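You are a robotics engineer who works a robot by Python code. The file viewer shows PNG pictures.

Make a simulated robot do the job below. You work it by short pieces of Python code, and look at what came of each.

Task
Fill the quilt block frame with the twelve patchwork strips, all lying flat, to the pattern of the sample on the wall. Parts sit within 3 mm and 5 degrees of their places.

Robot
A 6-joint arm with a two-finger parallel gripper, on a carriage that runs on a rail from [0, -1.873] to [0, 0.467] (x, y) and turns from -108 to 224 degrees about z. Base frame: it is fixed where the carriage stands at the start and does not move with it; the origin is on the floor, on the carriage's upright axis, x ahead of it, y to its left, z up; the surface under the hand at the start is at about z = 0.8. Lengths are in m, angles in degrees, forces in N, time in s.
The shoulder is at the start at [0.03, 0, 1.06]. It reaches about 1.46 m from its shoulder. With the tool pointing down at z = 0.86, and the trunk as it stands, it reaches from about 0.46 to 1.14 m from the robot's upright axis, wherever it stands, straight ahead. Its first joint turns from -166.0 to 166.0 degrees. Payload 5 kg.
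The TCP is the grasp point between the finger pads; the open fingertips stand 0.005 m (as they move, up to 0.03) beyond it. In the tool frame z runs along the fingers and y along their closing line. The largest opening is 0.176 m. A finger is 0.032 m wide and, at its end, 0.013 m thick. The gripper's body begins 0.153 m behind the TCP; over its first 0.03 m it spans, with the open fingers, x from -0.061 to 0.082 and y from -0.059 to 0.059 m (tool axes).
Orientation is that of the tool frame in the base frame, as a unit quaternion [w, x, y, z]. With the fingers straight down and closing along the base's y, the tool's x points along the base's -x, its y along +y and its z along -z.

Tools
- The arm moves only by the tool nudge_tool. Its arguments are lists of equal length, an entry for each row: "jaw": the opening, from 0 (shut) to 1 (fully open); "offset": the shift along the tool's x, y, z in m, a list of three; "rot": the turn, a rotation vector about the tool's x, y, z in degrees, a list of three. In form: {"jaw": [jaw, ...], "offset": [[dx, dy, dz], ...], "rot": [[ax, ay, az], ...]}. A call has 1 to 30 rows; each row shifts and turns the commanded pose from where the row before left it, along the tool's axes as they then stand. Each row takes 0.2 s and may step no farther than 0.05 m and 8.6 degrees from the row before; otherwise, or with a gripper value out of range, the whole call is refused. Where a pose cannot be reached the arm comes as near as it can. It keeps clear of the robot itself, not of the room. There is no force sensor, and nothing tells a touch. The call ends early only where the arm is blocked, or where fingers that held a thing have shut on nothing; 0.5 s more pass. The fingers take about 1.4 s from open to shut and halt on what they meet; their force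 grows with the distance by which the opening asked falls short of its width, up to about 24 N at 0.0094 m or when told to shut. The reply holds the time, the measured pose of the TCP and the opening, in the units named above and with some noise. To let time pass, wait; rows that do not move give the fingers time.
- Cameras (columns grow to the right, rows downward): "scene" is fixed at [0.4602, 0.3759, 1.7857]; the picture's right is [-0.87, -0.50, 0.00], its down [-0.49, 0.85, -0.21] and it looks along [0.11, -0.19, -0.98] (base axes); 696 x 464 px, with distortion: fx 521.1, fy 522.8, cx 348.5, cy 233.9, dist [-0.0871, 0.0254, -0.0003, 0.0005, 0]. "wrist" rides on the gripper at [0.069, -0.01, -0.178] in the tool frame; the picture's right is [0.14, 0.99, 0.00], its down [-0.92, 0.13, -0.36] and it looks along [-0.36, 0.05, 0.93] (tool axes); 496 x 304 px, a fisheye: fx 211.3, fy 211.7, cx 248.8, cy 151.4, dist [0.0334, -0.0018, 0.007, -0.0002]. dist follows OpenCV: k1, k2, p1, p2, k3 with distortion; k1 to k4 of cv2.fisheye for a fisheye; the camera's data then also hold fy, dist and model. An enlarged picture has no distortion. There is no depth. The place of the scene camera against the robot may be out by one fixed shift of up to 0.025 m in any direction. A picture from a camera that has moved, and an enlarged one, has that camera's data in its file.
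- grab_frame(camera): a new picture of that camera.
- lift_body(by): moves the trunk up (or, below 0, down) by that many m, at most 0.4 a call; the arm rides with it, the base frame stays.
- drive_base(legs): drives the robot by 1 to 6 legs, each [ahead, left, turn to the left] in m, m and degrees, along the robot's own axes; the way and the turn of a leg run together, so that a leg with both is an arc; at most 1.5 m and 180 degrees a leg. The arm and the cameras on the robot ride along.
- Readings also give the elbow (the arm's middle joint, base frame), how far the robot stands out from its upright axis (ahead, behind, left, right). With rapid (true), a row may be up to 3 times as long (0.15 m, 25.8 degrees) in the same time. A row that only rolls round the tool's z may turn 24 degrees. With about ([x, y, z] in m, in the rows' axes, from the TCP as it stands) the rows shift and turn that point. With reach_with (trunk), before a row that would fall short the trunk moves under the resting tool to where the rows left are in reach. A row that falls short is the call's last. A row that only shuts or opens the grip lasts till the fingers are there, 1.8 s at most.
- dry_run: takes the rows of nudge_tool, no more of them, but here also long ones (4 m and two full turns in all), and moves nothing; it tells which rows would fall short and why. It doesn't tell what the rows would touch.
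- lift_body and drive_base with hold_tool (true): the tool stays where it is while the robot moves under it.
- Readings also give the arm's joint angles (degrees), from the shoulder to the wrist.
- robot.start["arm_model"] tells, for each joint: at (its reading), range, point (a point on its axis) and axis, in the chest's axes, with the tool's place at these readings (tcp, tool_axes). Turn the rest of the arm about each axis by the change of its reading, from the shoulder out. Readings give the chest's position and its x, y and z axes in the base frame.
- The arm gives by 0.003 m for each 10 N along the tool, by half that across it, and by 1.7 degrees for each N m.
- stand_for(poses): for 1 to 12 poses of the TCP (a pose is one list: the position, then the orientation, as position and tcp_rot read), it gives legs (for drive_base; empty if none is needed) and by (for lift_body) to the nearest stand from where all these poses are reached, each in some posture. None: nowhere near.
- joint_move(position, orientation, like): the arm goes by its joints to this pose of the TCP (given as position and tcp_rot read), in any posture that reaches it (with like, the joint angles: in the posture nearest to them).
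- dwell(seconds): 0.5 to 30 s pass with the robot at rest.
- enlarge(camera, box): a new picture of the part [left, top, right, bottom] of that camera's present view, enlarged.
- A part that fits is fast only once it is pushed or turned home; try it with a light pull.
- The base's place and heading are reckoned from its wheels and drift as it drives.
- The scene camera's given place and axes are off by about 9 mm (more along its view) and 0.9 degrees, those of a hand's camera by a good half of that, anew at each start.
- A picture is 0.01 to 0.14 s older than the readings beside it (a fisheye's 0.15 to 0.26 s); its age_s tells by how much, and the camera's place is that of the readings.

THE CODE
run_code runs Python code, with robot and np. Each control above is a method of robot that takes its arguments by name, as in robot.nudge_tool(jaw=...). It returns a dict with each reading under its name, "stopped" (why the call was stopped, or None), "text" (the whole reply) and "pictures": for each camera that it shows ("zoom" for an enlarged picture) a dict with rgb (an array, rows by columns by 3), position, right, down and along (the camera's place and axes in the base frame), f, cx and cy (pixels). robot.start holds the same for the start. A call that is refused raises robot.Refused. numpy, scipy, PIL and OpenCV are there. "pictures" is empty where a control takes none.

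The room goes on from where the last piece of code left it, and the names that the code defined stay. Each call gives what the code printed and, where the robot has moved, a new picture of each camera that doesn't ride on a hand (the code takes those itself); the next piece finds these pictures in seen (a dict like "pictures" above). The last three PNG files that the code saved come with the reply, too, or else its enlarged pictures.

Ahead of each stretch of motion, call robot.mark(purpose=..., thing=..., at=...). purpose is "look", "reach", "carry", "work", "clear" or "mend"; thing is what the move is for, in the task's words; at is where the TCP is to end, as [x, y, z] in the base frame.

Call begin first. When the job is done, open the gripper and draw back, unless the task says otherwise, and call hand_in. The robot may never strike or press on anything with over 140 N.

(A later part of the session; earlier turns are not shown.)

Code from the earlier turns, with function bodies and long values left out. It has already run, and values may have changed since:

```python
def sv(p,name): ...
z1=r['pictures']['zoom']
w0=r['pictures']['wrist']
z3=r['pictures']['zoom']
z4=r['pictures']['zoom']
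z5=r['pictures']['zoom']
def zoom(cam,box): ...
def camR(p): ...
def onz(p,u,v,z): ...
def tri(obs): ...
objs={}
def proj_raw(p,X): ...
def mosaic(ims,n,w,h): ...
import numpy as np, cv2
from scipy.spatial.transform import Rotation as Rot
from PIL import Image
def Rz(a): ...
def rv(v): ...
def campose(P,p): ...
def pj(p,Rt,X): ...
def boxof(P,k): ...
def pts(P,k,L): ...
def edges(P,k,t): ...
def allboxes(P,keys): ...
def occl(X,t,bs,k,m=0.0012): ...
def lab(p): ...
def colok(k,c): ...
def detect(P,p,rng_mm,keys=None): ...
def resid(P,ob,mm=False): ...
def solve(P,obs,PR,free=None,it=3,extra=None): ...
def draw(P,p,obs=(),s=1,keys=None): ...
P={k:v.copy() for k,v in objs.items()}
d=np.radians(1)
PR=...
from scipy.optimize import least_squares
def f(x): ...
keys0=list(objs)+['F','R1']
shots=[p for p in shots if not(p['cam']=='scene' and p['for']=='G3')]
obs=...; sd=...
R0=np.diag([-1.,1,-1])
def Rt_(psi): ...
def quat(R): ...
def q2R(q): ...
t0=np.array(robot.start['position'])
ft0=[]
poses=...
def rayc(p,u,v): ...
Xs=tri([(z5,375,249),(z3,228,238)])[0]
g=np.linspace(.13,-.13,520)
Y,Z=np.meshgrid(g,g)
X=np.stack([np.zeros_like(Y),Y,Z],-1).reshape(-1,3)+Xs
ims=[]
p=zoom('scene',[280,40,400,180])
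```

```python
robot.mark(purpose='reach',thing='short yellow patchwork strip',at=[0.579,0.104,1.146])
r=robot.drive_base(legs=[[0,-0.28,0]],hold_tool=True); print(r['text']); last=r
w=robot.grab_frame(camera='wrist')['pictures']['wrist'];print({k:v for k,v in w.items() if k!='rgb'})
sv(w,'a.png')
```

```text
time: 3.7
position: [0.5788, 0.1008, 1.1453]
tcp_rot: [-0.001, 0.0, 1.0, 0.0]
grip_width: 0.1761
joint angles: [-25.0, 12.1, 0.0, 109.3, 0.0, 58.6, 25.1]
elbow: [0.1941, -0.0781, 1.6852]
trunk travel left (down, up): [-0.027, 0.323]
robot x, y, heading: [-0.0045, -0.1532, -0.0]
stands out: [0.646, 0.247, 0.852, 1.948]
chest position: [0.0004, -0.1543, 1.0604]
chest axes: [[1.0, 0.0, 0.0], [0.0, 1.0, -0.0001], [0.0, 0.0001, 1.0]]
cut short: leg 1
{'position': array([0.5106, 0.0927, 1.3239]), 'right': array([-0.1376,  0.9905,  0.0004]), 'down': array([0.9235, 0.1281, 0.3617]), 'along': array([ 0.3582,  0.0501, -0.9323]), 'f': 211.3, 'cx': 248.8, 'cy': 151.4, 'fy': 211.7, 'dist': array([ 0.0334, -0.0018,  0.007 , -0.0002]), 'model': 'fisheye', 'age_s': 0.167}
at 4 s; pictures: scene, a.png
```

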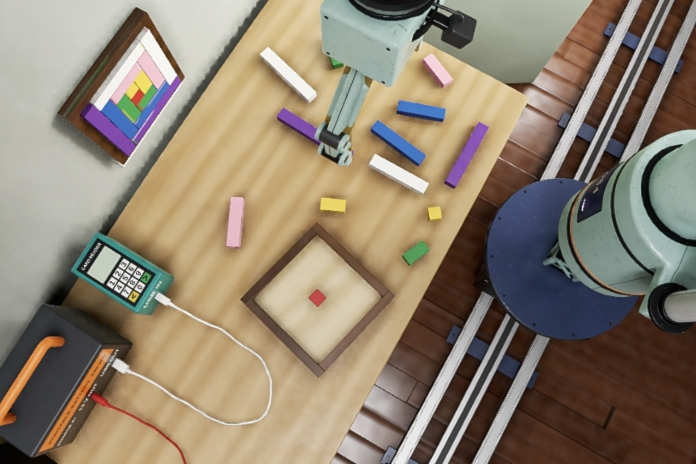

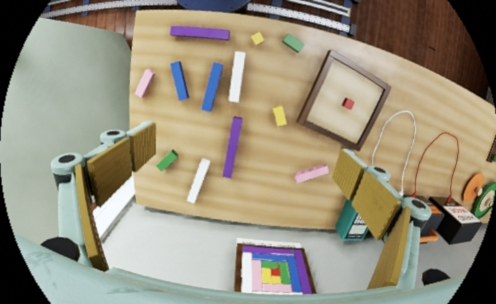

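```python
r=robot.drive_base(legs=[[0,-0.12,0]],hold_tool=True); print(r['text']); last=r
w=robot.grab_frame(camera='wrist')['pictures']['wrist'];print({k:v for k,v in w.items() if k!='rgb'})
```

```text
time: 4.9
position: [0.58, 0.1032, 1.1464]
tcp_rot: [-0.001, 0.0, 1.0, 0.0]
grip_width: 0.1761
joint angles: [-26.9, 12.9, 0.0, 108.1, 0.0, 59.0, 27.0]
elbow: [0.1984, -0.0895, 1.6808]
trunk travel left (down, up): [-0.027, 0.323]
robot x, y, heading: [0.0004, -0.1762, 0.3]
stands out: [0.647, 0.247, 0.874, 1.927]
chest position: [-0.0002, -0.1765, 1.06]
chest axes: [[1.0, 0.0002, 0.0], [-0.0002, 1.0, 0.0], [0.0, 0.0, 1.0]]
cut short: leg 1
{'position': array([0.5103, 0.0926, 1.3229]), 'right': array([-0.1366,  0.9906, -0.0017]), 'down': array([0.923 , 0.1279, 0.3627]), 'along': array([ 0.3596,  0.048 , -0.9319]), 'f': 211.3, 'cx': 248.8, 'cy': 151.4, 'fy': 211.7, 'dist': array([ 0.0334, -0.0018,  0.007 , -0.0002]), 'model': 'fisheye', 'age_s': 0.162}
at 5 s; pictures: scene
```

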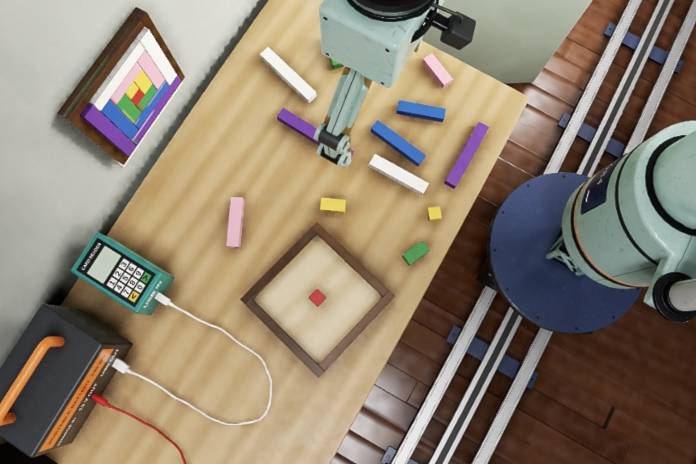

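```python
p=zoom('scene',[440,60,696,300]);sv(p,'a.png')
p=zoom('wrist',[60,0,300,80]);sv(p,'b.png')
for i in range(3):
    w=robot.grab_frame(camera='wrist')['pictures']['wrist'];print(w['position'],w['right'])
print(robot.stand_for(poses=[[float(x) for x in q] for q in poses])['text'])
def dry(pts_):
    pos=np.array(last['position']);R=q2R(last['tcp_rot']);O=[];Ro=[]
    for X,ps in pts_:
        R2=Rt_(ps);O.append((R.T@(np.array(X)-pos)).tolist());Ro.append(np.degrees(Rot.from_matrix(R.T@R2).as_rotvec()).tolist());pos=np.array(X);R=R2
    return robot.dry_run(jaw=[1]*len(O),offset=O,rot=Ro)['text']
print(dry([([0.43,0.1,0.83],-53),([0.421,-0.04,0.88],0),([0.421,-0.04,0.825],0)]))
```

```text
[0.5103 0.0926 1.3229] [-0.1366  0.9906 -0.0017]
[0.5103 0.0926 1.3229] [-0.1366  0.9906 -0.0017]
[0.5103 0.0926 1.3229] [-0.1366  0.9906 -0.0017]
legs: []
by: 0.3
would fall short: row 1, 2, 3 (row 1: the arm would meet the robot's body; short by 0.327 m and 49.0 degrees; the last pose is in reach with the trunk moved by 0.25 m; with reach_with the robot looks for a place from which the rows are in reach)
at 5 s; pictures: scene, a.png, b.png
```

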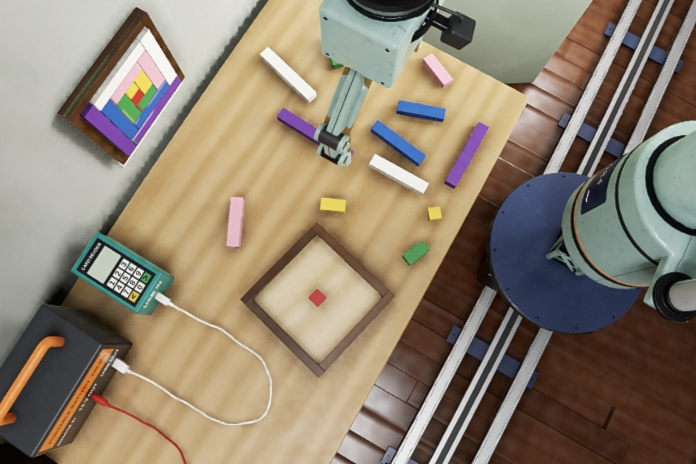

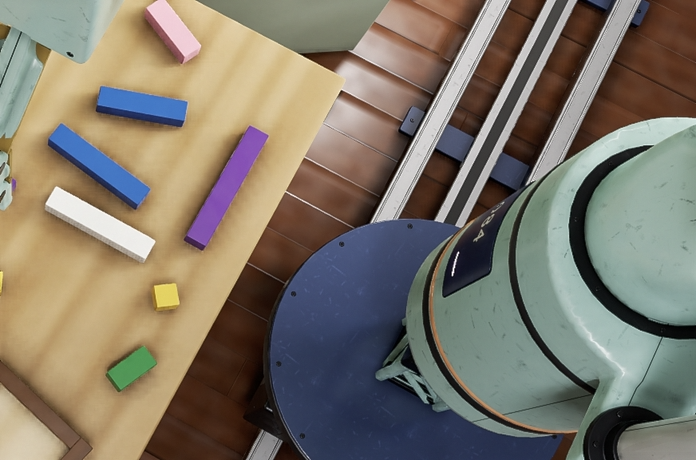

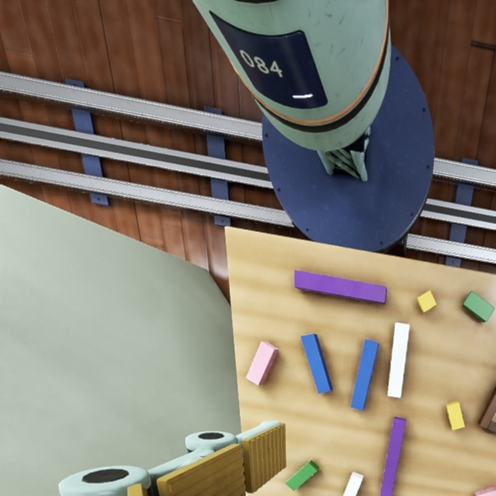

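```python
b=np.array([0,-0.1765])
def pol(r,az,z): return [b[0]+r*np.cos(np.radians(az)),b[1]+r*np.sin(np.radians(az)),z]
for az in (-40,-20,0,20,27,29,32,40,50,60):
    print(az,dry([(pol(0.644,az,1.146),0)]))
for X in (pol(0.644,25,0.83),pol(0.5,25,0.83),pol(0.8,25,0.83)):
    print(X,dry([(X,0)]))
print(dry([(pol(0.644,24,0.9),0)]+[(pol(0.644,a,0.9),0) for a in range(26,62,2)]))
print(dry([(pol(0.8,24,0.9),0)]+[(pol(0.8,a,0.9),0) for a in range(26,62,2)]))
print(dry([(pol(0.5,24,0.9),0)]+[(pol(0.5,a,0.9),0) for a in range(26,62,2)]))
```

```text
-40 every row is in reach
-20 every row is in reach
0 every row is in reach
20 every row is in reach
27 would fall short: row 1 (row 1: the arm would meet the robot's body; short by 0.009 m and 0.0 degrees; the last pose is in reach with the trunk moved by 0.15 m; with reach_with the robot looks for a place from which the rows are in reach)
29 would fall short: row 1 (row 1: the arm would meet the robot's body; short by 0.032 m and 0.0 degrees; the last pose is in reach with the trunk moved by 0.2 m; with reach_with the robot looks for a place from which the rows are in reach)
32 would fall short: row 1 (row 1: the arm would meet the robot's body; short by 0.066 m and 0.0 degrees; the last pose is in reach with the trunk moved by 0.2 m; with reach_with the robot looks for a place from which the rows are in reach)
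40 would fall short: row 1 (row 1: the arm would meet the robot's body; short by 0.155 m and 0.0 degrees; the last pose is in reach with the trunk moved by 0.25 m; with reach_with the robot looks for a place from which the rows are in reach)
50 would fall short: row 1 (row 1: the arm would meet the robot's body; short by 0.265 m and 0.0 degrees; the last pose is in reach with the trunk moved by 0.3 m; with reach_with the robot looks for a place from which the rows are in reach)
60 would fall short: row 1 (row 1: the arm would meet the robot's body; short by 0.373 m and 0.0 degrees; no clear posture reaches the last pose from here; with reach_with the robot looks for a place from which the rows are in reach)
[np.float64(0.5836622148516025), np.float64(0.09566616056101046), 0.83] would fall short: row 1 (row 1: the arm would meet the robot's body; short by 0.294 m and 0.0 degrees; another posture of the arm reaches the last pose; with reach_with the robot looks for a place from which the rows are in reach)
[np.float64(0.45315389351832497), np.float64(0.03480913087034973), 0.83] would fall short: row 1 (row 1: the arm would meet the robot's body; short by 0.255 m and 0.0 degrees; another posture of the arm reaches the last pose; with reach_with the robot looks for a place from which the rows are in reach)
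[np.float64(0.72504622962932), np.float64(0.1615946093925596), 0.83] would fall short: row 1 (row 1: the arm would meet the robot's body; short by 0.34 m and 0.0 degrees; another posture of the arm reaches the last pose; with reach_with the robot looks for a place from which the rows are in reach)
would fall short: row 1, 2, 3, 4, 5, 6, 7, 8, 9, 10, 11, 12, 13, 14, 15, 16, 17, 18, 19 (row 1: the arm would meet the robot's body; short by 0.218 m and 0.0 degrees; the last pose is in reach with the trunk moved by 0.1 m; with reach_with the robot looks for a place from which the rows are in reach)
would fall short: row 1, 2, 3, 4, 5, 6, 7, 8, 9, 10, 11, 12, 13, 14, 15, 16, 17, 18, 19 (row 1: the arm would meet the robot's body; short by 0.278 m and 0.0 degrees; another posture of the arm reaches the last pose; with reach_with the robot looks for a place from which the rows are in reach)
would fall short: row 3, 4, 5, 6, 7, 8, 9, 10, 11, 12, 13, 14, 15, 16, 17, 18, 19 (row 3: the arm would meet the robot's body; short by 0.016 m and 0.0 degrees; the last pose is in reach with the trunk moved by 0.15 m; with reach_with the robot looks for a place from which the rows are in reach)
at 5 s; pictures: scene
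```

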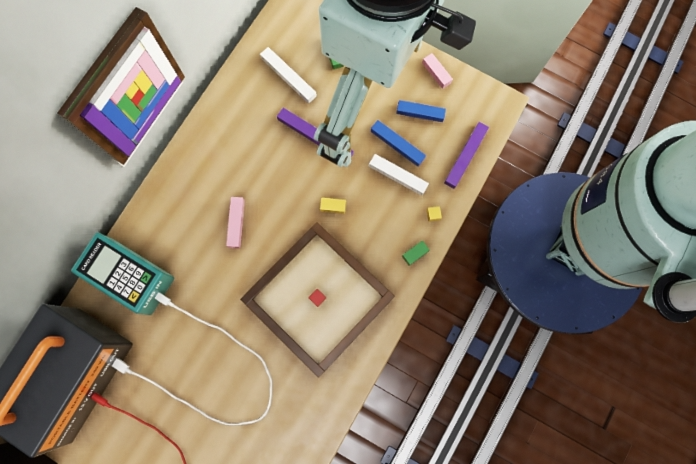

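```python
import re
def first(t):
    m=re.search(r'\(row (\d+): ([^;]*)',t); return (int(m.group(1)),m.group(2)) if m else None
for z in (0.825,0.92,1.146):
  for rr in (0.47,0.5,0.6,0.7,0.8,0.95):
    out=[]
    for sg in(1,-1):
        az=[sg*a for a in range(0,84,3)]
        f_=first(dry([(pol(0.644,0,1.146),0)]+[(pol(rr,a,z),a) for a in az]))
        out.append(None if f_ is None else (az[max(f_[0]-2,0)],f_[1]))
    print(z,rr,out)
```

```text
0.825 0.47 [(45, "the arm would meet the robot's body"), None]
0.825 0.5 [(48, "the arm would meet the robot's body"), None]
0.825 0.6 [(57, "the arm would meet the robot's body"), None]
0.825 0.7 [(66, "the arm would meet the robot's body"), None]
0.825 0.8 [None, None]
0.825 0.95 [None, None]
0.92 0.47 [(27, "the arm would meet the robot's body"), None]
0.92 0.5 [(27, "the arm would meet the robot's body"), None]
0.92 0.6 [(33, "the arm would meet the robot's body"), None]
0.92 0.7 [(51, "the arm would meet the robot's body"), None]
0.92 0.8 [(66, "the arm would meet the robot's body"), None]
0.92 0.95 [None, None]
1.146 0.47 [(45, "the arm would meet the robot's body"), None]
1.146 0.5 [(48, "the arm would meet the robot's body"), None]
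1.146 0.6 [(30, "the arm would meet the robot's body"), None]
1.146 0.7 [(27, "the arm would meet the robot's body"), None]
1.146 0.8 [(42, "the arm would meet the robot's body"), None]
1.146 0.95 [None, None]
at 5 s; pictures: scene
```

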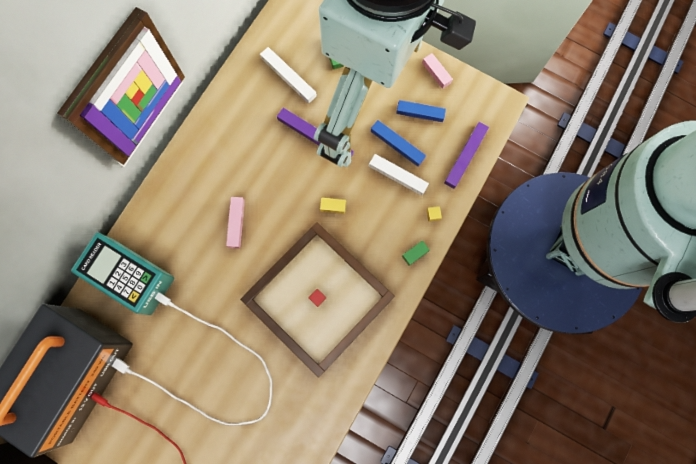

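```python
s=0.1/np.sqrt(2)
r=robot.drive_base(legs=[[0,0,45],[-s,-s,0]],hold_tool=True); print(r['text']); last=r
w=robot.grab_frame(camera='wrist')['pictures']['wrist'];print({k:v for k,v in w.items() if k!='rgb'})
print(dry([([0.43,0.1,0.83],-53),([0.421,-0.04,0.9],0),([0.421,-0.04,0.82],0),([0.465,0.367,0.9],-14),([0.56,0.425,0.9],76),([0.75,0.3,0.85],27),([0.82,0,0.82],74),([0.56,-0.17,0.82],64),([0.55,0.32,0.86],-104)]))
```

```text
time: 14.2
position: [0.5798, 0.1025, 1.1453]
tcp_rot: [0.001, 0.0, 1.0, -0.002]
grip_width: 0.1761
joint angles: [12.7, 16.7, 0.0, 102.4, -0.3, 60.9, 32.8]
elbow: [0.2175, -0.1312, 1.6701]
trunk travel left (down, up): [-0.027, 0.323]
robot x, y, heading: [-0.0009, -0.2772, 45.3]
stands out: [0.787, 1.396, 0.779, 1.378]
chest position: [-0.0001, -0.276, 1.0591]
chest axes: [[0.7022, 0.712, 0.0001], [-0.712, 0.7022, -0.0001], [-0.0001, 0.0, 1.0]]
{'position': array([0.5111, 0.0939, 1.3243]), 'right': array([-0.1388,  0.9904, -0.0056]), 'down': array([0.9223, 0.1313, 0.3634]), 'along': array([ 0.3607,  0.0453, -0.9316]), 'f': 211.3, 'cx': 248.8, 'cy': 151.4, 'fy': 211.7, 'dist': array([ 0.0334, -0.0018,  0.007 , -0.0002]), 'model': 'fisheye', 'age_s': 0.17}
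every row is in reach
at 14 s; pictures: scene
```

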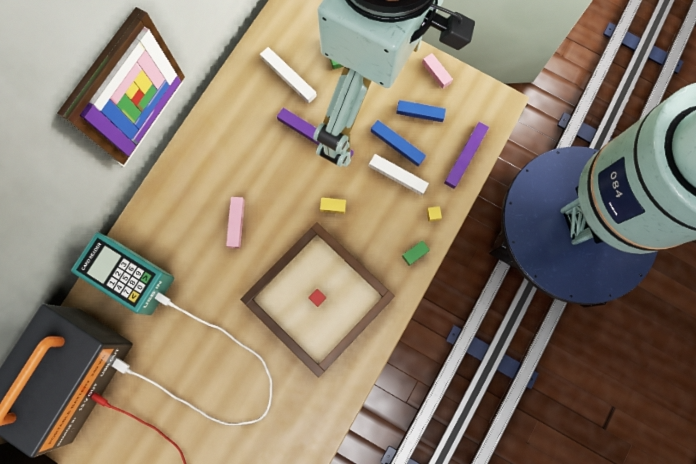

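```python
TC=np.array([0.069,-0.01,-0.178]); RC=R0.T@camR(w0); WMAX=0.176
cmd={'p':np.array(last['position']),'R':q2R(last['tcp_rot']),'w':WMAX}
stops={}; log=[]
def psi_of(R): M=R@R0; return np.degrees(np.arctan2(M[1,0]-M[0,1],M[0,0]+M[1,1]))
def rows_of(ps):
    pos,R=cmd['p'],cmd['R'];O=[];Ro=[];J=[]
    for X,R2,w in ps:
        O.append((R.T@(X-pos)).tolist());Ro.append(np.degrees(Rot.from_matrix(R.T@R2).as_rotvec()).tolist());J.append(float(np.clip(w/WMAX,0,1)));pos,R=X,R2
    return dict(jaw=J,offset=O,rot=Ro)
def send(ps,check=True):
    global last
    a=rows_of(ps)
    if check:
        t=robot.dry_run(**a)['text']; assert t.startswith('every row'),t
    last=robot.nudge_tool(**a); cmd.update(p=np.array(ps[-1][0]),R=ps[-1][1],w=ps[-1][2])
    e=np.array(last['position'])-cmd['p']; er=np.degrees(Rot.from_matrix(q2R(last['tcp_rot'])@cmd['R'].T).as_rotvec())
    log.append((dict(cmd),{k:v for k,v in last.items() if k!='pictures'}))
    print('t',last['time'],'rows',len(ps),'cmd',cmd['p'],round(psi_of(cmd['R']),2),'err mm',(e*1e3).round(1),'deg',er.round(2),'w',last['grip_width'],last['stopped'])
    if last['stopped']: print(last['text']); raise RuntimeError(last['stopped'])
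def arc(E,psi,w=None,up=0.0,a=0.0,b=0.0,down=0.0,vmax=0.044,wz=0.0):
    # straight up by `up`, Bezier with vertical handles a and b, straight down by `down`
    S=cmd['p'];E=np.array(E,float);Z=np.array([0,0,1.]);w=cmd['w'] if w is None else w
    A=S+up*Z;D=E+down*Z;t=np.linspace(0,1,200)[:,None]
    Bz=(1-t)**3*A+3*(1-t)**2*t*(A+a*Z)+3*(1-t)*t*t*(D+b*Z)+t**3*D
    s=np.r_[0,np.cumsum(np.linalg.norm(np.diff(Bz,axis=0),axis=1))];s/=s[-1]
    g=np.clip(np.minimum(s,1-s)/0.15,0,1); u=np.r_[0,np.cumsum((g[1:]+g[:-1])*np.diff(s))];u/=u[-1]
    X=np.vstack([np.linspace(S,A,30)[:-1],Bz,np.linspace(D,E,30)[1:]]);U=np.r_[np.zeros(29),u,np.ones(29)]
    p0=psi_of(cmd['R']); dpsi=psi-p0; til=Rot.from_matrix(cmd['R']@Rt_(p0).T).as_rotvec()
    for vm,rm in((vmax,7.8),(0.0495,8.5)):
        c=np.r_[0,np.cumsum(np.maximum(np.linalg.norm(np.diff(X,axis=0),axis=1)/vm,np.abs(np.diff(U)*dpsi)/rm)+1e-9)]
        n=2
        while True:
            i=np.arange(n);v=np.minimum(1,np.minimum((i+.7)/2.5,(n-i-.4)/2.7))
            if v.sum()>=c[-1]: break
            n+=1
        if n<=30: break
    cs=np.cumsum(v)/v.sum()*c[-1]; ps=[]
    for x in cs:
        uu=np.interp(x,c,U); ww=cmd['w']+(w-cmd['w'])*np.clip((uu-wz)/(0.75-wz),0,1)
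        ps.append((np.array([np.interp(x,c,X[:,j]) for j in range(3)]),rv(til*(1-uu))@Rt_(p0+dpsi*uu),ww))
    return ps
def tipz(w): return 0.03-0.025*(max(w-0.03,0)/0.146)**2
def toolpose(P,sid):
    st=stops[sid];x=P.get('st%s'%sid,np.zeros(6)); return rv(x[3:])@st['R'],st['p']+x[:3]
def campose(P,p):
    if p['cam']=='scene':
        if p.get('_R') is None: p['_R']=camR(p)
        return p['_R']@rv(P['sc'][3:]),np.array(p['position'])+P['sc'][:3]
    R,t=toolpose(P,p['stop']); return R@RC@rv(P['wc'][3:]),t+R@(TC+P['wc'][:3])
stops[0]={'p':t0,'R':R0,'w':0.176}; P['wc'][:3]=RC@P['wc'][:3]; P['st0']=np.zeros(6); PR['st0']=(np.zeros(6),[.005,.005,.0006,.1*d,.1*d,.6*d])
def newstop():
    sid=len(stops); w=robot.grab_frame(camera='wrist')['pictures']['wrist']
    Rc=camR(w)@RC.T; pc=w['position']-Rc@TC
    stops[sid]={'p':cmd['p'].copy(),'R':cmd['R'].copy(),'w':last['grip_width'],'raw':w,'pc':pc,'Rc':Rc,'pr':np.array(last['position']),'Rr':q2R(last['tcp_rot']),'j':last['joint angles'],'chest':last['chest position']}
    print('stop',sid,'cam-cmd mm',((pc-cmd['p'])*1e3).round(1),np.degrees(Rot.from_matrix(Rc@cmd['R'].T).as_rotvec()).round(2))
    P['st%d'%sid]=np.zeros(6);PR['st%d'%sid]=(np.zeros(6),[.0004]*3+[.08*d]*3)
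    return sid
def fingerzooms(sid):
    st=stops[sid];out=[]
    for s in(-1,1):
        u,v=proj_raw(st['raw'],st['p']+st['R']@np.array([0,s*st['w']/2,tipz(st['w'])-0.008]))[0]; p=zoom('wrist',[u-41,v-41,u+41,v+41]); p['stop']=sid; out.append(p)
    st['fz']=out; return out
ps_=np.degrees(P['Y1'][2])-180; E=np.r_[P['Y1'][:2],0.89]-Rt_(ps_)[:,0]*0.007
robot.mark(purpose='reach',thing='short yellow patchwork strip',at=[float(E[0]),float(E[1]),0.837])
send(arc(E,ps_,0.045,b=0.08))
sid=newstop(); print(last['text']); sv(stops[sid]['raw'],'a.png'); fz=fingerzooms(sid)
def big(im,s=2): return cv2.resize(im,None,fx=s,fy=s,interpolation=cv2.INTER_CUBIC)
Image.fromarray(big(fz[0]['rgb'])).save('b.png');Image.fromarray(big(fz[1]['rgb'])).save('c.png')
```

```text
t 16.6 rows 10 cmd [0.4336 0.0934 0.89  ] -52.96 err mm [-0.7  1.8 -0.6] deg [-0.26 -0.    0.08] w 0.0453 None
stop 1 cam-cmd mm [0.8 2.3 0.2] [-0.27  0.05 -0.03]
time: 16.6
position: [0.4329, 0.0952, 0.8894]
tcp_rot: [0.001, 0.445, 0.895, -0.002]
grip_width: 0.0453
joint angles: [4.9, 24.2, 0.0, 131.6, -0.6, 24.4, 94.0]
elbow: [0.2568, -0.0537, 1.6356]
joints allow a turn about the tool's z of: [80.0, -260.0]
trunk travel left (down, up): [-0.027, 0.323]
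robot x, y, heading: [-0.0009, -0.2773, 45.3]
stands out: [0.787, 1.396, 0.779, 1.378]
chest position: [-0.0, -0.2761, 1.0591]
chest axes: [[0.7022, 0.7119, 0.0], [-0.7119, 0.7022, 0.0001], [0.0001, 0.0, 1.0]]
at 17 s; pictures: scene, a.png, b.png, c.png
```

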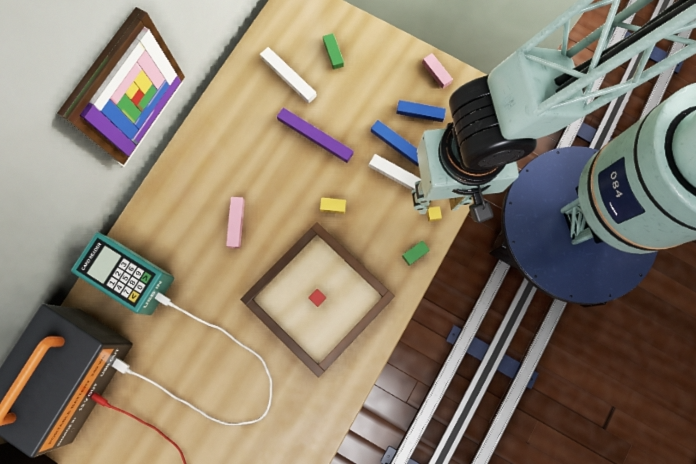

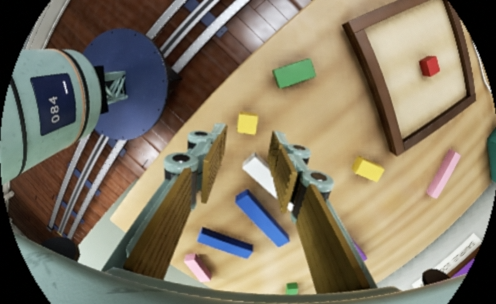

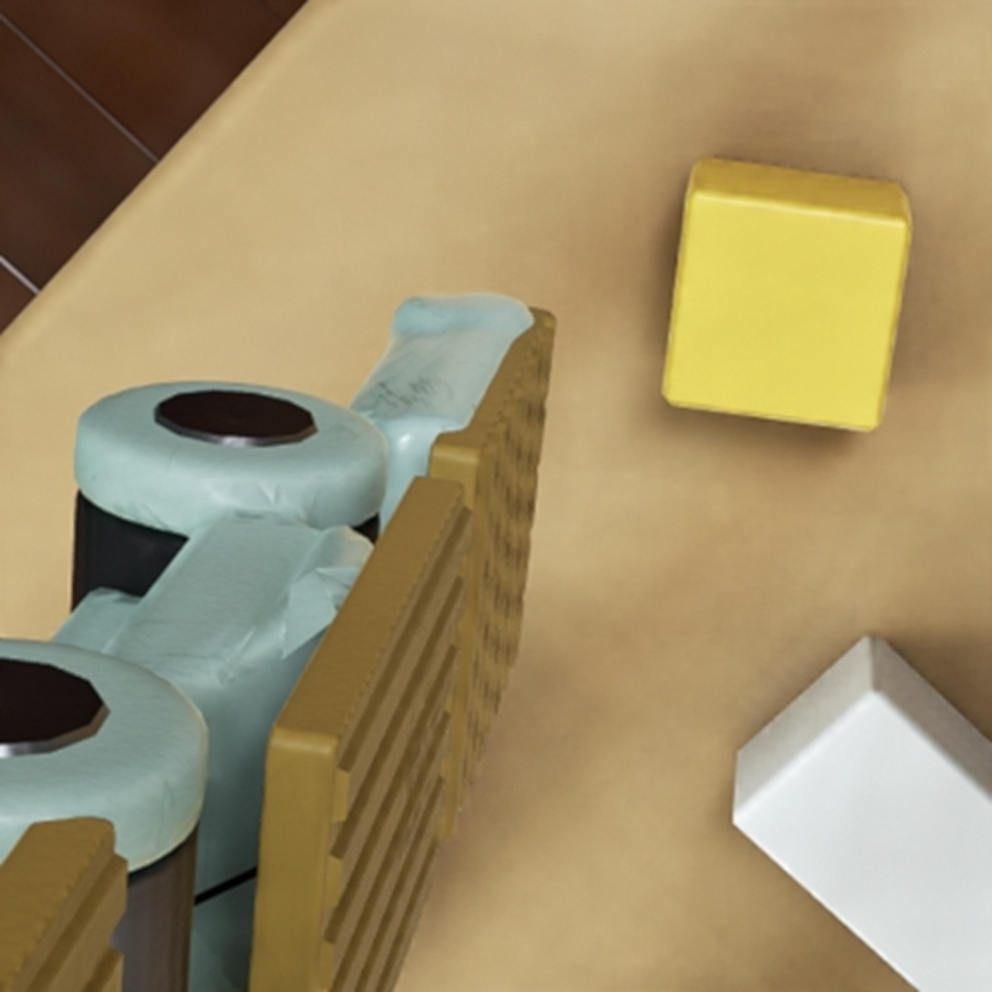

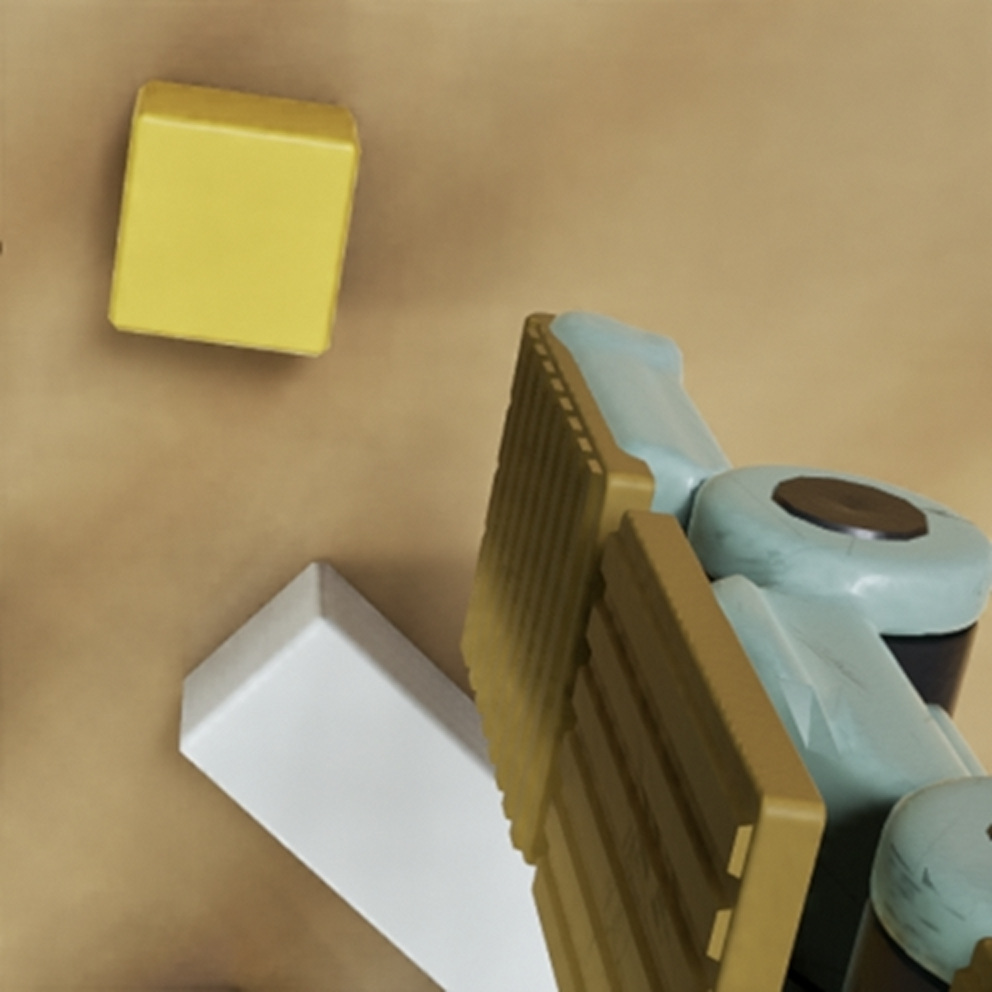

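```python
AM=robot.start['arm_model']
def fk(j,chest=np.array([0,-0.276,1.0591]),hd=np.arctan2(.7119,.7022)):
    R=np.eye(3);t=np.zeros(3)
    for i in range(7):
        Ri=rv(np.array(AM['axis'][i])*np.radians(j[i]-AM['at'][i]));pt=np.array(AM['point'][i]); t=t+R@(pt-Ri@pt);R=R@Ri
    return Rz(hd)@R@np.array(AM['tool_axes']).T,Rz(hd)@(R@np.array(AM['tcp'])+t)+chest
def fuse(st):
    Rf,pf=fk(st['j'],np.array(st['chest']))
    st['p']=(st['pc']+st['pr']+pf)/3; st['R']=Rot.from_matrix([st['Rc'],st['Rr'],Rf]).mean([1,2,2]).as_matrix(); st['pf']=pf
fuse(stops[1]);st=stops[1];print(st['pc'],st['pr'],st['pf'])
_ns=newstop
def newstop():
    sid=_ns();st=stops[sid];st['cp']=cmd['p'].copy();st['cR']=cmd['R'].copy();fuse(st);print('   fk-cmd',((st['pf']-cmd['p'])*1e3).round(1),st['j']);return sid
def handmask(p):
    R,t=toolpose(P,p['stop']);w=stops[p['stop']]['w'];tz=tipz(w);Rt=campose(P,p);m=np.zeros(p['rgb'].shape[:2],np.uint8)
    def hull(L):
        uv,z=pj(p,Rt,np.array(L)@R.T+t); cv2.fillConvexPoly(m,cv2.convexHull(np.clip(uv,-2e4,2e4).astype(np.int32)),1)
    for s in(-1,1):
        lv=lambda hx,y0,y1,z:[(x,s*y,z) for x in(-hx,hx) for y in(y0,y1)]
        a=lv(.018,w/2-.001,w/2+.016,tz+.001);b=lv(.021,w/2-.001,w/2+.03,tz-.04);c=lv(.022,w/2-.002,w/2+.036,tz-.085);e=lv(.022,0.012,.06,-.15)
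        hull(a+b);hull(b+c);hull(c+e)
    hull([(x,y,-.153) for x in(-.06,.022) for y in(-.08,.08)])
    return m
cur=list(keys0)
def shoot(sid,X,keys,use,half=41):
    st=stops[sid];uv=proj_raw(st['raw'],X);lo=uv.min(0)-8;hi=uv.max(0)+8;c=(lo+hi)/2;h=max(half,(hi-lo).max()/2)
    if not(25<c[0]<470 and 5<c[1]<280) or np.hypot(c[0]-249,c[1]-151)>225: return None
    c=np.clip(c,[h,h],[496-h,304-h])
    try: p=zoom('wrist',[c[0]-h,c[1]-h,c[0]+h,c[1]+h])
    except robot.Refused as e: return None
    p.update(stop=sid,keys=list(keys),use=list(use));p['mask']=handmask(p);return p
def corners(k):
    c,R,h=boxof(P,k);return np.array([[a,b,e] for a in(-1,1) for b in(-1,1) for e in(-1,1)])*h@R.T+c
def look(sid,ks=None,frame=True):
    out=[]
    for k in ks if ks is not None else [k for k in cur if k in objs]:
        out.append(shoot(sid,corners(k),cur,[k]))
    if frame:
        inf=[k for k in cur if k not in objs]
        for a in(-1,1):
            for b in(-1,1):
                out.append(shoot(sid,pts(P,'F',np.array([[a*i,b*j,1,1.] for i in(0.1,1) for j in(0.1,1)])),cur,inf))
    return [p for p in out if p is not None]
tipobs=[];P['fg']=np.array([0.0155,0.0005]);PR['fg']=(P['fg'].copy(),[.0005,.0005])
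def addtips(sid,pics,px):
    k='tz%d'%sid;P[k]=np.array([tipz(stops[sid]['w'])])
    for s,p,q in zip((-1,1),pics,px):
        for sx,uv in zip((1,-1),q):
            if uv is None: continue
            def f(P,s=s,p=p,sx=sx,uv=uv):
                R,t=toolpose(P,sid);return (pj(p,campose(P,p),t+R@np.array([sx*P['fg'][0],s*(stops[sid]['w']/2+P['fg'][1]),P[k][0]]))[0][0]-(np.array(uv)-.5)/2)/1.5
            tipobs.append((f,['wc','fg',k]))
addtips(0,ft0,[[(560,345),(566,666)],[(486,341),(387,636)]]);PR['tz0']=(np.array([0.005]),[.0004])
addtips(1,fz,[[(555,314),None],[(528,316),(463,640)]])
new=look(1)
PR['st1']=(np.zeros(6),[.005]*3+[.5*d]*3)
for rg,c in[(9,15),(6,6),(3,2),(1.5,1.5)]:
    o1=sum([detect(P,p,rg) for p in new],[]);solve.c=c;solve(P,o1,PR,['st1'])
print(P['st1']);PR['st1']=(np.zeros(6),[.0004]*3+[.08*d]*3)
shots+=new;obs=obs+o1;sd=solve(P,obs,PR,None,4,tipobs)
obs=sum([detect(P,p,1.2) for p in shots],[]);sd=solve(P,obs,PR,None,3,tipobs)
for k in P: print(k,P[k],sd[k])
Image.fromarray(mosaic([(draw(P,p,obs)*(1-.4*p['mask'][...,None])).astype(np.uint8) for p in new],5,372,372)).save('a.png')
```

```text
[0.4344 0.0957 0.8902] [0.4329 0.0952 0.8894] [0.4327 0.0948 0.8895]
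[ 0.0027  0.0017  0.0017  0.0004 -0.001  -0.0013]
P7 [ 0.7086  0.0767 -0.053 ] [0.001  0.0008 0.0024]
Y1 [0.4274 0.0993 2.2269] [0.0005 0.0005 0.0058]
G2 [0.4218 0.1839 1.1525] [0.0005 0.0005 0.0037]
K3 [ 0.5641 -0.172  -0.4413] [0.0009 0.001  0.0037]
B4 [ 0.5505 -0.0757  0.3373] [0.0007 0.0008 0.0031]
B5 [ 0.5576  0.0083 -0.1446] [0.0007 0.0007 0.0026]
W5 [0.525  0.065  0.0042] [0.0006 0.0005 0.0026]
Y2 [0.6037 0.1829 0.43  ] [0.0008 0.0006 0.0037]
P6 [ 0.4277 -0.0398  1.5614] [0.0005 0.0007 0.0023]
G3 [ 0.7713 -0.1018 -0.7258] [0.0012 0.0011 0.0035]
W6 [ 0.8238 -0.0085 -0.2655] [0.0013 0.001  0.0023]
K4 [0.749  0.306  2.0507] [0.0012 0.0009 0.0029]
F [ 0.5382  0.3506 -0.238 ] [0.0008 0.0008 0.0022]
R1 [ 0.5383  0.3505 -0.2295] [0.0008 0.0008 0.0043]
fd [0.0852 0.1007 0.0237 0.0139] [0.0002 0.0003 0.0002 0.0002]
dim [0.0242 0.0005 0.0184 0.0017] [0.0001 0.     0.0001 0.0001]
zt [0.7949] [0.0012]
rh [-0.0004] [0.0001]
sc [-0.0023  0.0179 -0.0088 -0.0121  0.0081 -0.0075] [0.0011 0.0012 0.002  0.0009 0.0009 0.0021]
wc [ 0.0014  0.0003  0.0029 -0.0038  0.0032 -0.0089] [0.0003 0.0003 0.0007 0.0012 0.0013 0.0015]
st0 [ 0.0002  0.0002 -0.0001 -0.0004 -0.0001  0.0011] [0.0006 0.0006 0.0006 0.0012 0.0012 0.0014]
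st1 [ 0.     -0.      0.0001 -0.     -0.0004 -0.0001] [0.0004 0.0004 0.0004 0.0011 0.0011 0.0014]
fg [0.0156 0.0003] [0.0001 0.0002]
tz0 [0.005] [0.0004]
tz1 [0.0311] [0.0008]
at 17 s; pictures: a.png
```

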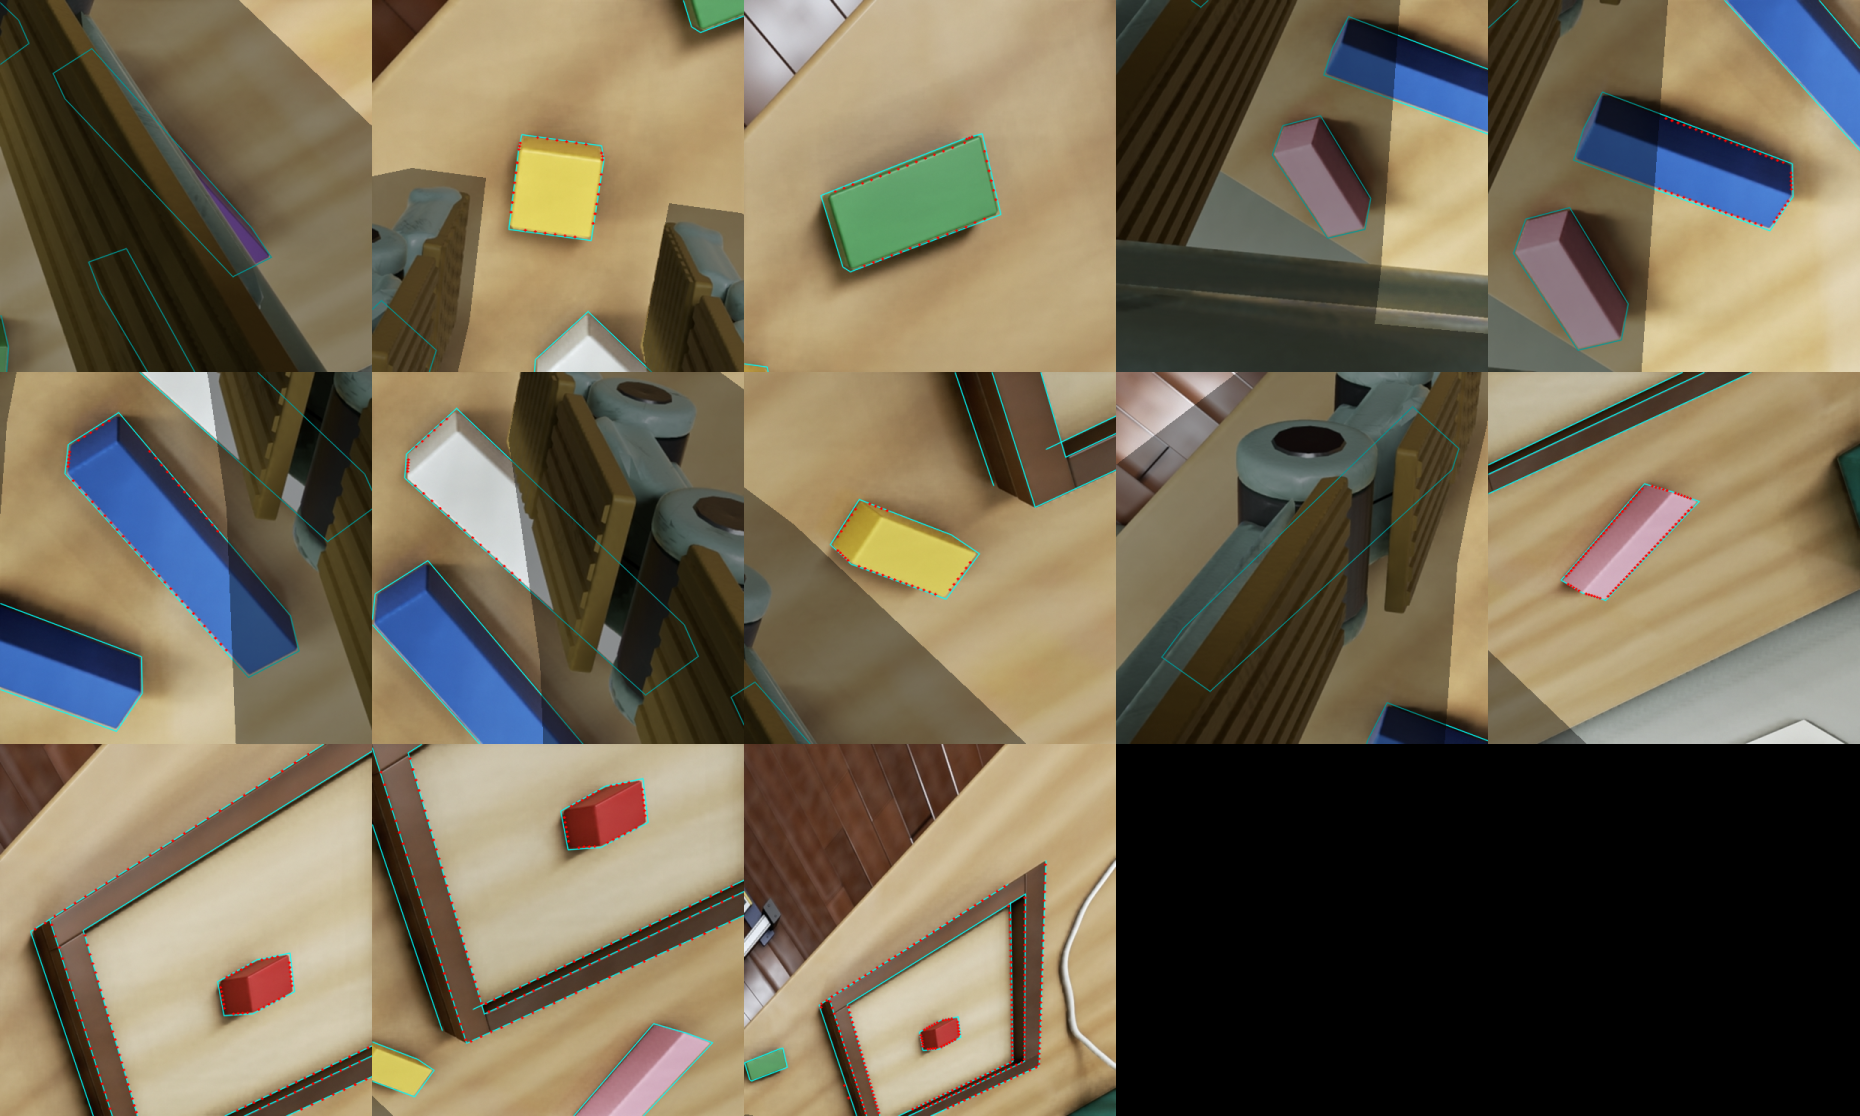

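```python
def line(E,R,n,w=None,lead=0.6):
    # eased straight move; the sideways part and the turn are finished in the first `lead` of the way
    S=cmd['p'];dr=Rot.from_matrix(R@cmd['R'].T).as_rotvec();w=cmd['w'] if w is None else w;ps=[]
    for i in range(1,n+1):
        s=0.5-0.5*np.cos(np.pi*(i+.4)/(n+.4));u=min(1,s/lead)
        ps.append((S+(E-S)*np.array([u,u,s]),rv(dr*u)@cmd['R'],cmd['w']+(w-cmd['w'])*u))
    return ps
def tocmd(sid,E,R):
    Ra,pa=toolpose(P,sid); return cmd['p']+(E-pa),R@Ra.T@cmd['R']
ps_=np.degrees(P['Y1'][2])-180; E=np.r_[P['Y1'][:2],0.8335]-Rt_(ps_)[:,0]*0.007
Ec,Rc=tocmd(1,E,Rt_(ps_))
robot.mark(purpose='reach',thing='short yellow patchwork strip',at=E.tolist())
send(line(Ec,Rc,5,0.038)+[(Ec,Rc,0.016)])
sid=newstop(); fz=fingerzooms(sid)
Image.fromarray(big(fz[0]['rgb'])).save('b.png');Image.fromarray(big(fz[1]['rgb'])).save('c.png')
```

```text
t 18.7 rows 6 cmd [0.432  0.0919 0.8337] -52.43 err mm [-2.2 -0.8  0.6] deg [-0.18  0.19  0.12] w 0.0237 None
stop 2 cam-cmd mm [-1.2 -0.2  0.4] [-0.02  0.24  0.03]
   fk-cmd [-0.9 -0.3  0.7] [5.4, 29.2, 0.0, 133.8, 1.1, 17.0, 91.4]
at 19 s; pictures: scene, b.png, c.png
```

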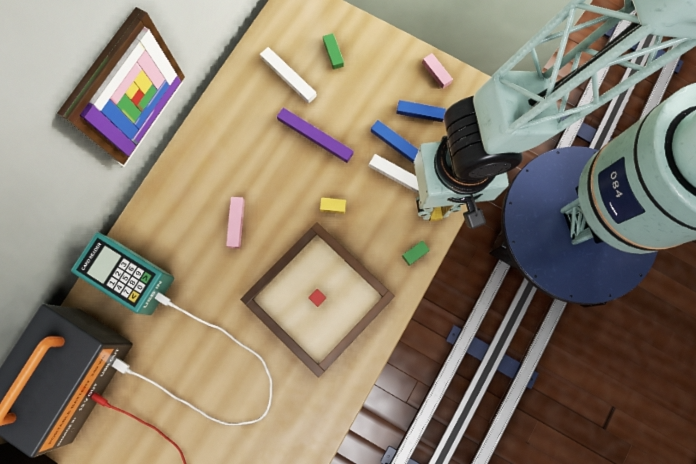

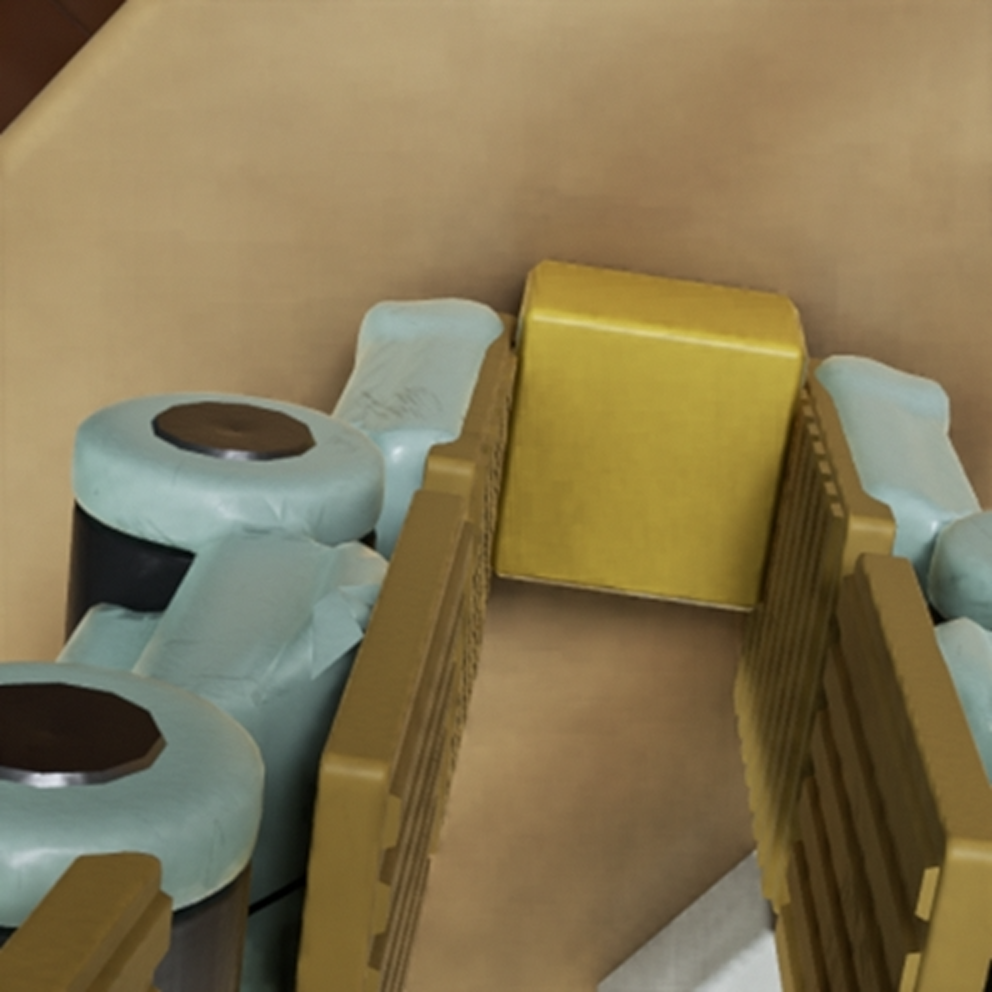

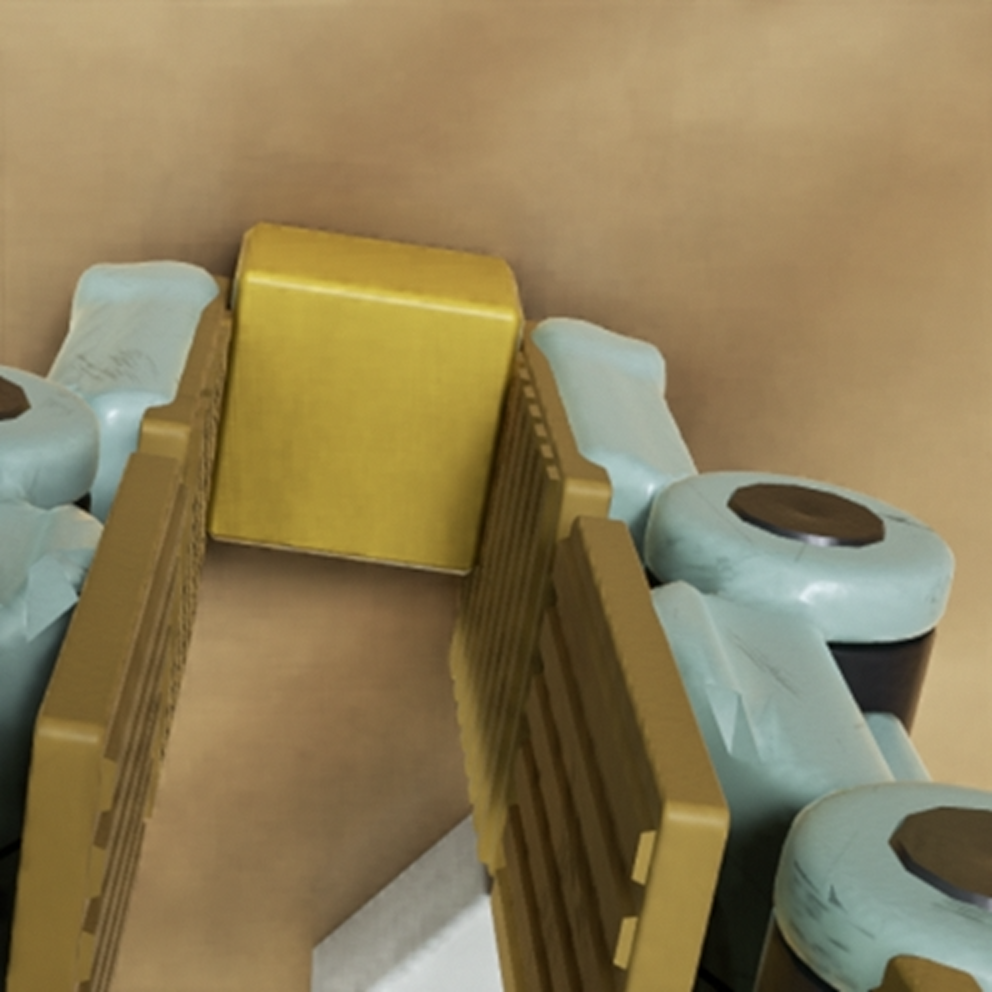

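```python
def ik(p,R,j0):
    ix=[0,1,3,4,5,6]
    def f(x):
        j=np.zeros(7);j[ix]=x;Rf,pf=fk(j);return np.r_[(pf-p)*1e3,Rot.from_matrix(Rf@R.T).as_rotvec()*300]
    j=np.zeros(7);j[ix]=least_squares(f,np.array(j0)[ix]).x;return j
for c,l in log:
    j=ik(c['p'],c['R'],l['joint angles']);print(j.round(2),(np.array(l['joint angles'])-j).round(2))
cur.remove('Y1')
def fitstop(sid,new,rgs=((3,3),(2,1.5),(1.2,1.5))):
    for rg,c in rgs:
        o1=sum([detect(P,p,rg) for p in new],[]);solve.c=c;solve(P,o1,PR,['st%d'%sid],2)
    return o1
new=look(2);o1=fitstop(2,new);print(P['st2']);shots+=new;obs+=o1
addtips(2,fz,[[(517,316),None],[(521,322),(449,655)]])
sd=solve(P,obs,PR,None,3,tipobs)
for k in ['F','R1','fd','dim','zt','wc','st0','st1','st2','fg','tz0','tz1','tz2']: print(k,P[k],sd[k])
for s in (1,2):
    R,p=toolpose(P,s);print((p-stops[s]['cp'])*1e3,np.degrees(Rot.from_matrix(R@stops[s]['cR'].T).as_rotvec()),ik(p,R,stops[s]['j']).round(2))
```

```text
[  5.24  24.08   0.   131.76  -0.01  24.16  93.12] [-0.34  0.12  0.   -0.16 -0.59  0.24  0.88]
[  5.38  29.26   0.   133.84   0.78  16.71  91.69] [ 0.02 -0.06  0.   -0.04  0.32  0.29 -0.29]
[ 0.0002  0.0005 -0.0016 -0.0001  0.0006 -0.0002]
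F [ 0.5373  0.3496 -0.2374] [0.0007 0.0006 0.0019]
R1 [ 0.5375  0.3495 -0.231 ] [0.0007 0.0006 0.004 ]
fd [0.0848 0.1003 0.0235 0.0138] [0.0002 0.0002 0.0002 0.0001]
dim [0.0241 0.0004 0.0184 0.0018] [0.0001 0.     0.0001 0.0001]
zt [0.7968] [0.0009]
wc [ 0.0014  0.0003  0.0029 -0.0037  0.0033 -0.0094] [0.0003 0.0003 0.0006 0.001  0.0011 0.0014]
st0 [-0.0004  0.0003 -0.0004 -0.0004 -0.0001  0.0012] [0.0005 0.0005 0.0006 0.001  0.001  0.001 ]
st1 [-0.0001 -0.0003  0.0008  0.     -0.0006  0.    ] [0.0003 0.0003 0.0003 0.0009 0.0009 0.001 ]
st2 [ 0.0001  0.0003 -0.0006 -0.      0.0003 -0.0001] [0.0003 0.0003 0.0003 0.0009 0.0009 0.001 ]
fg [0.0157 0.0003] [0.0001 0.0001]
tz0 [0.005] [0.0004]
tz1 [0.0311] [0.0008]
tz2 [0.0304] [0.0008]
Traceback (most recent call last):
  File "code19", line 18, in <module>
    R,p=toolpose(P,s);print((p-stops[s]['cp'])*1e3,np.degrees(Rot.from_matrix(R@stops[s]['cR'].T).as_rotvec()),ik(p,R,stops[s]['j']).round(2))
                               ~~~~~~~~^^^^^^
KeyError: 'cp'
at 19 s; pictures: 153_zoom.png, 154_zoom.png, 155_zoom.png
```

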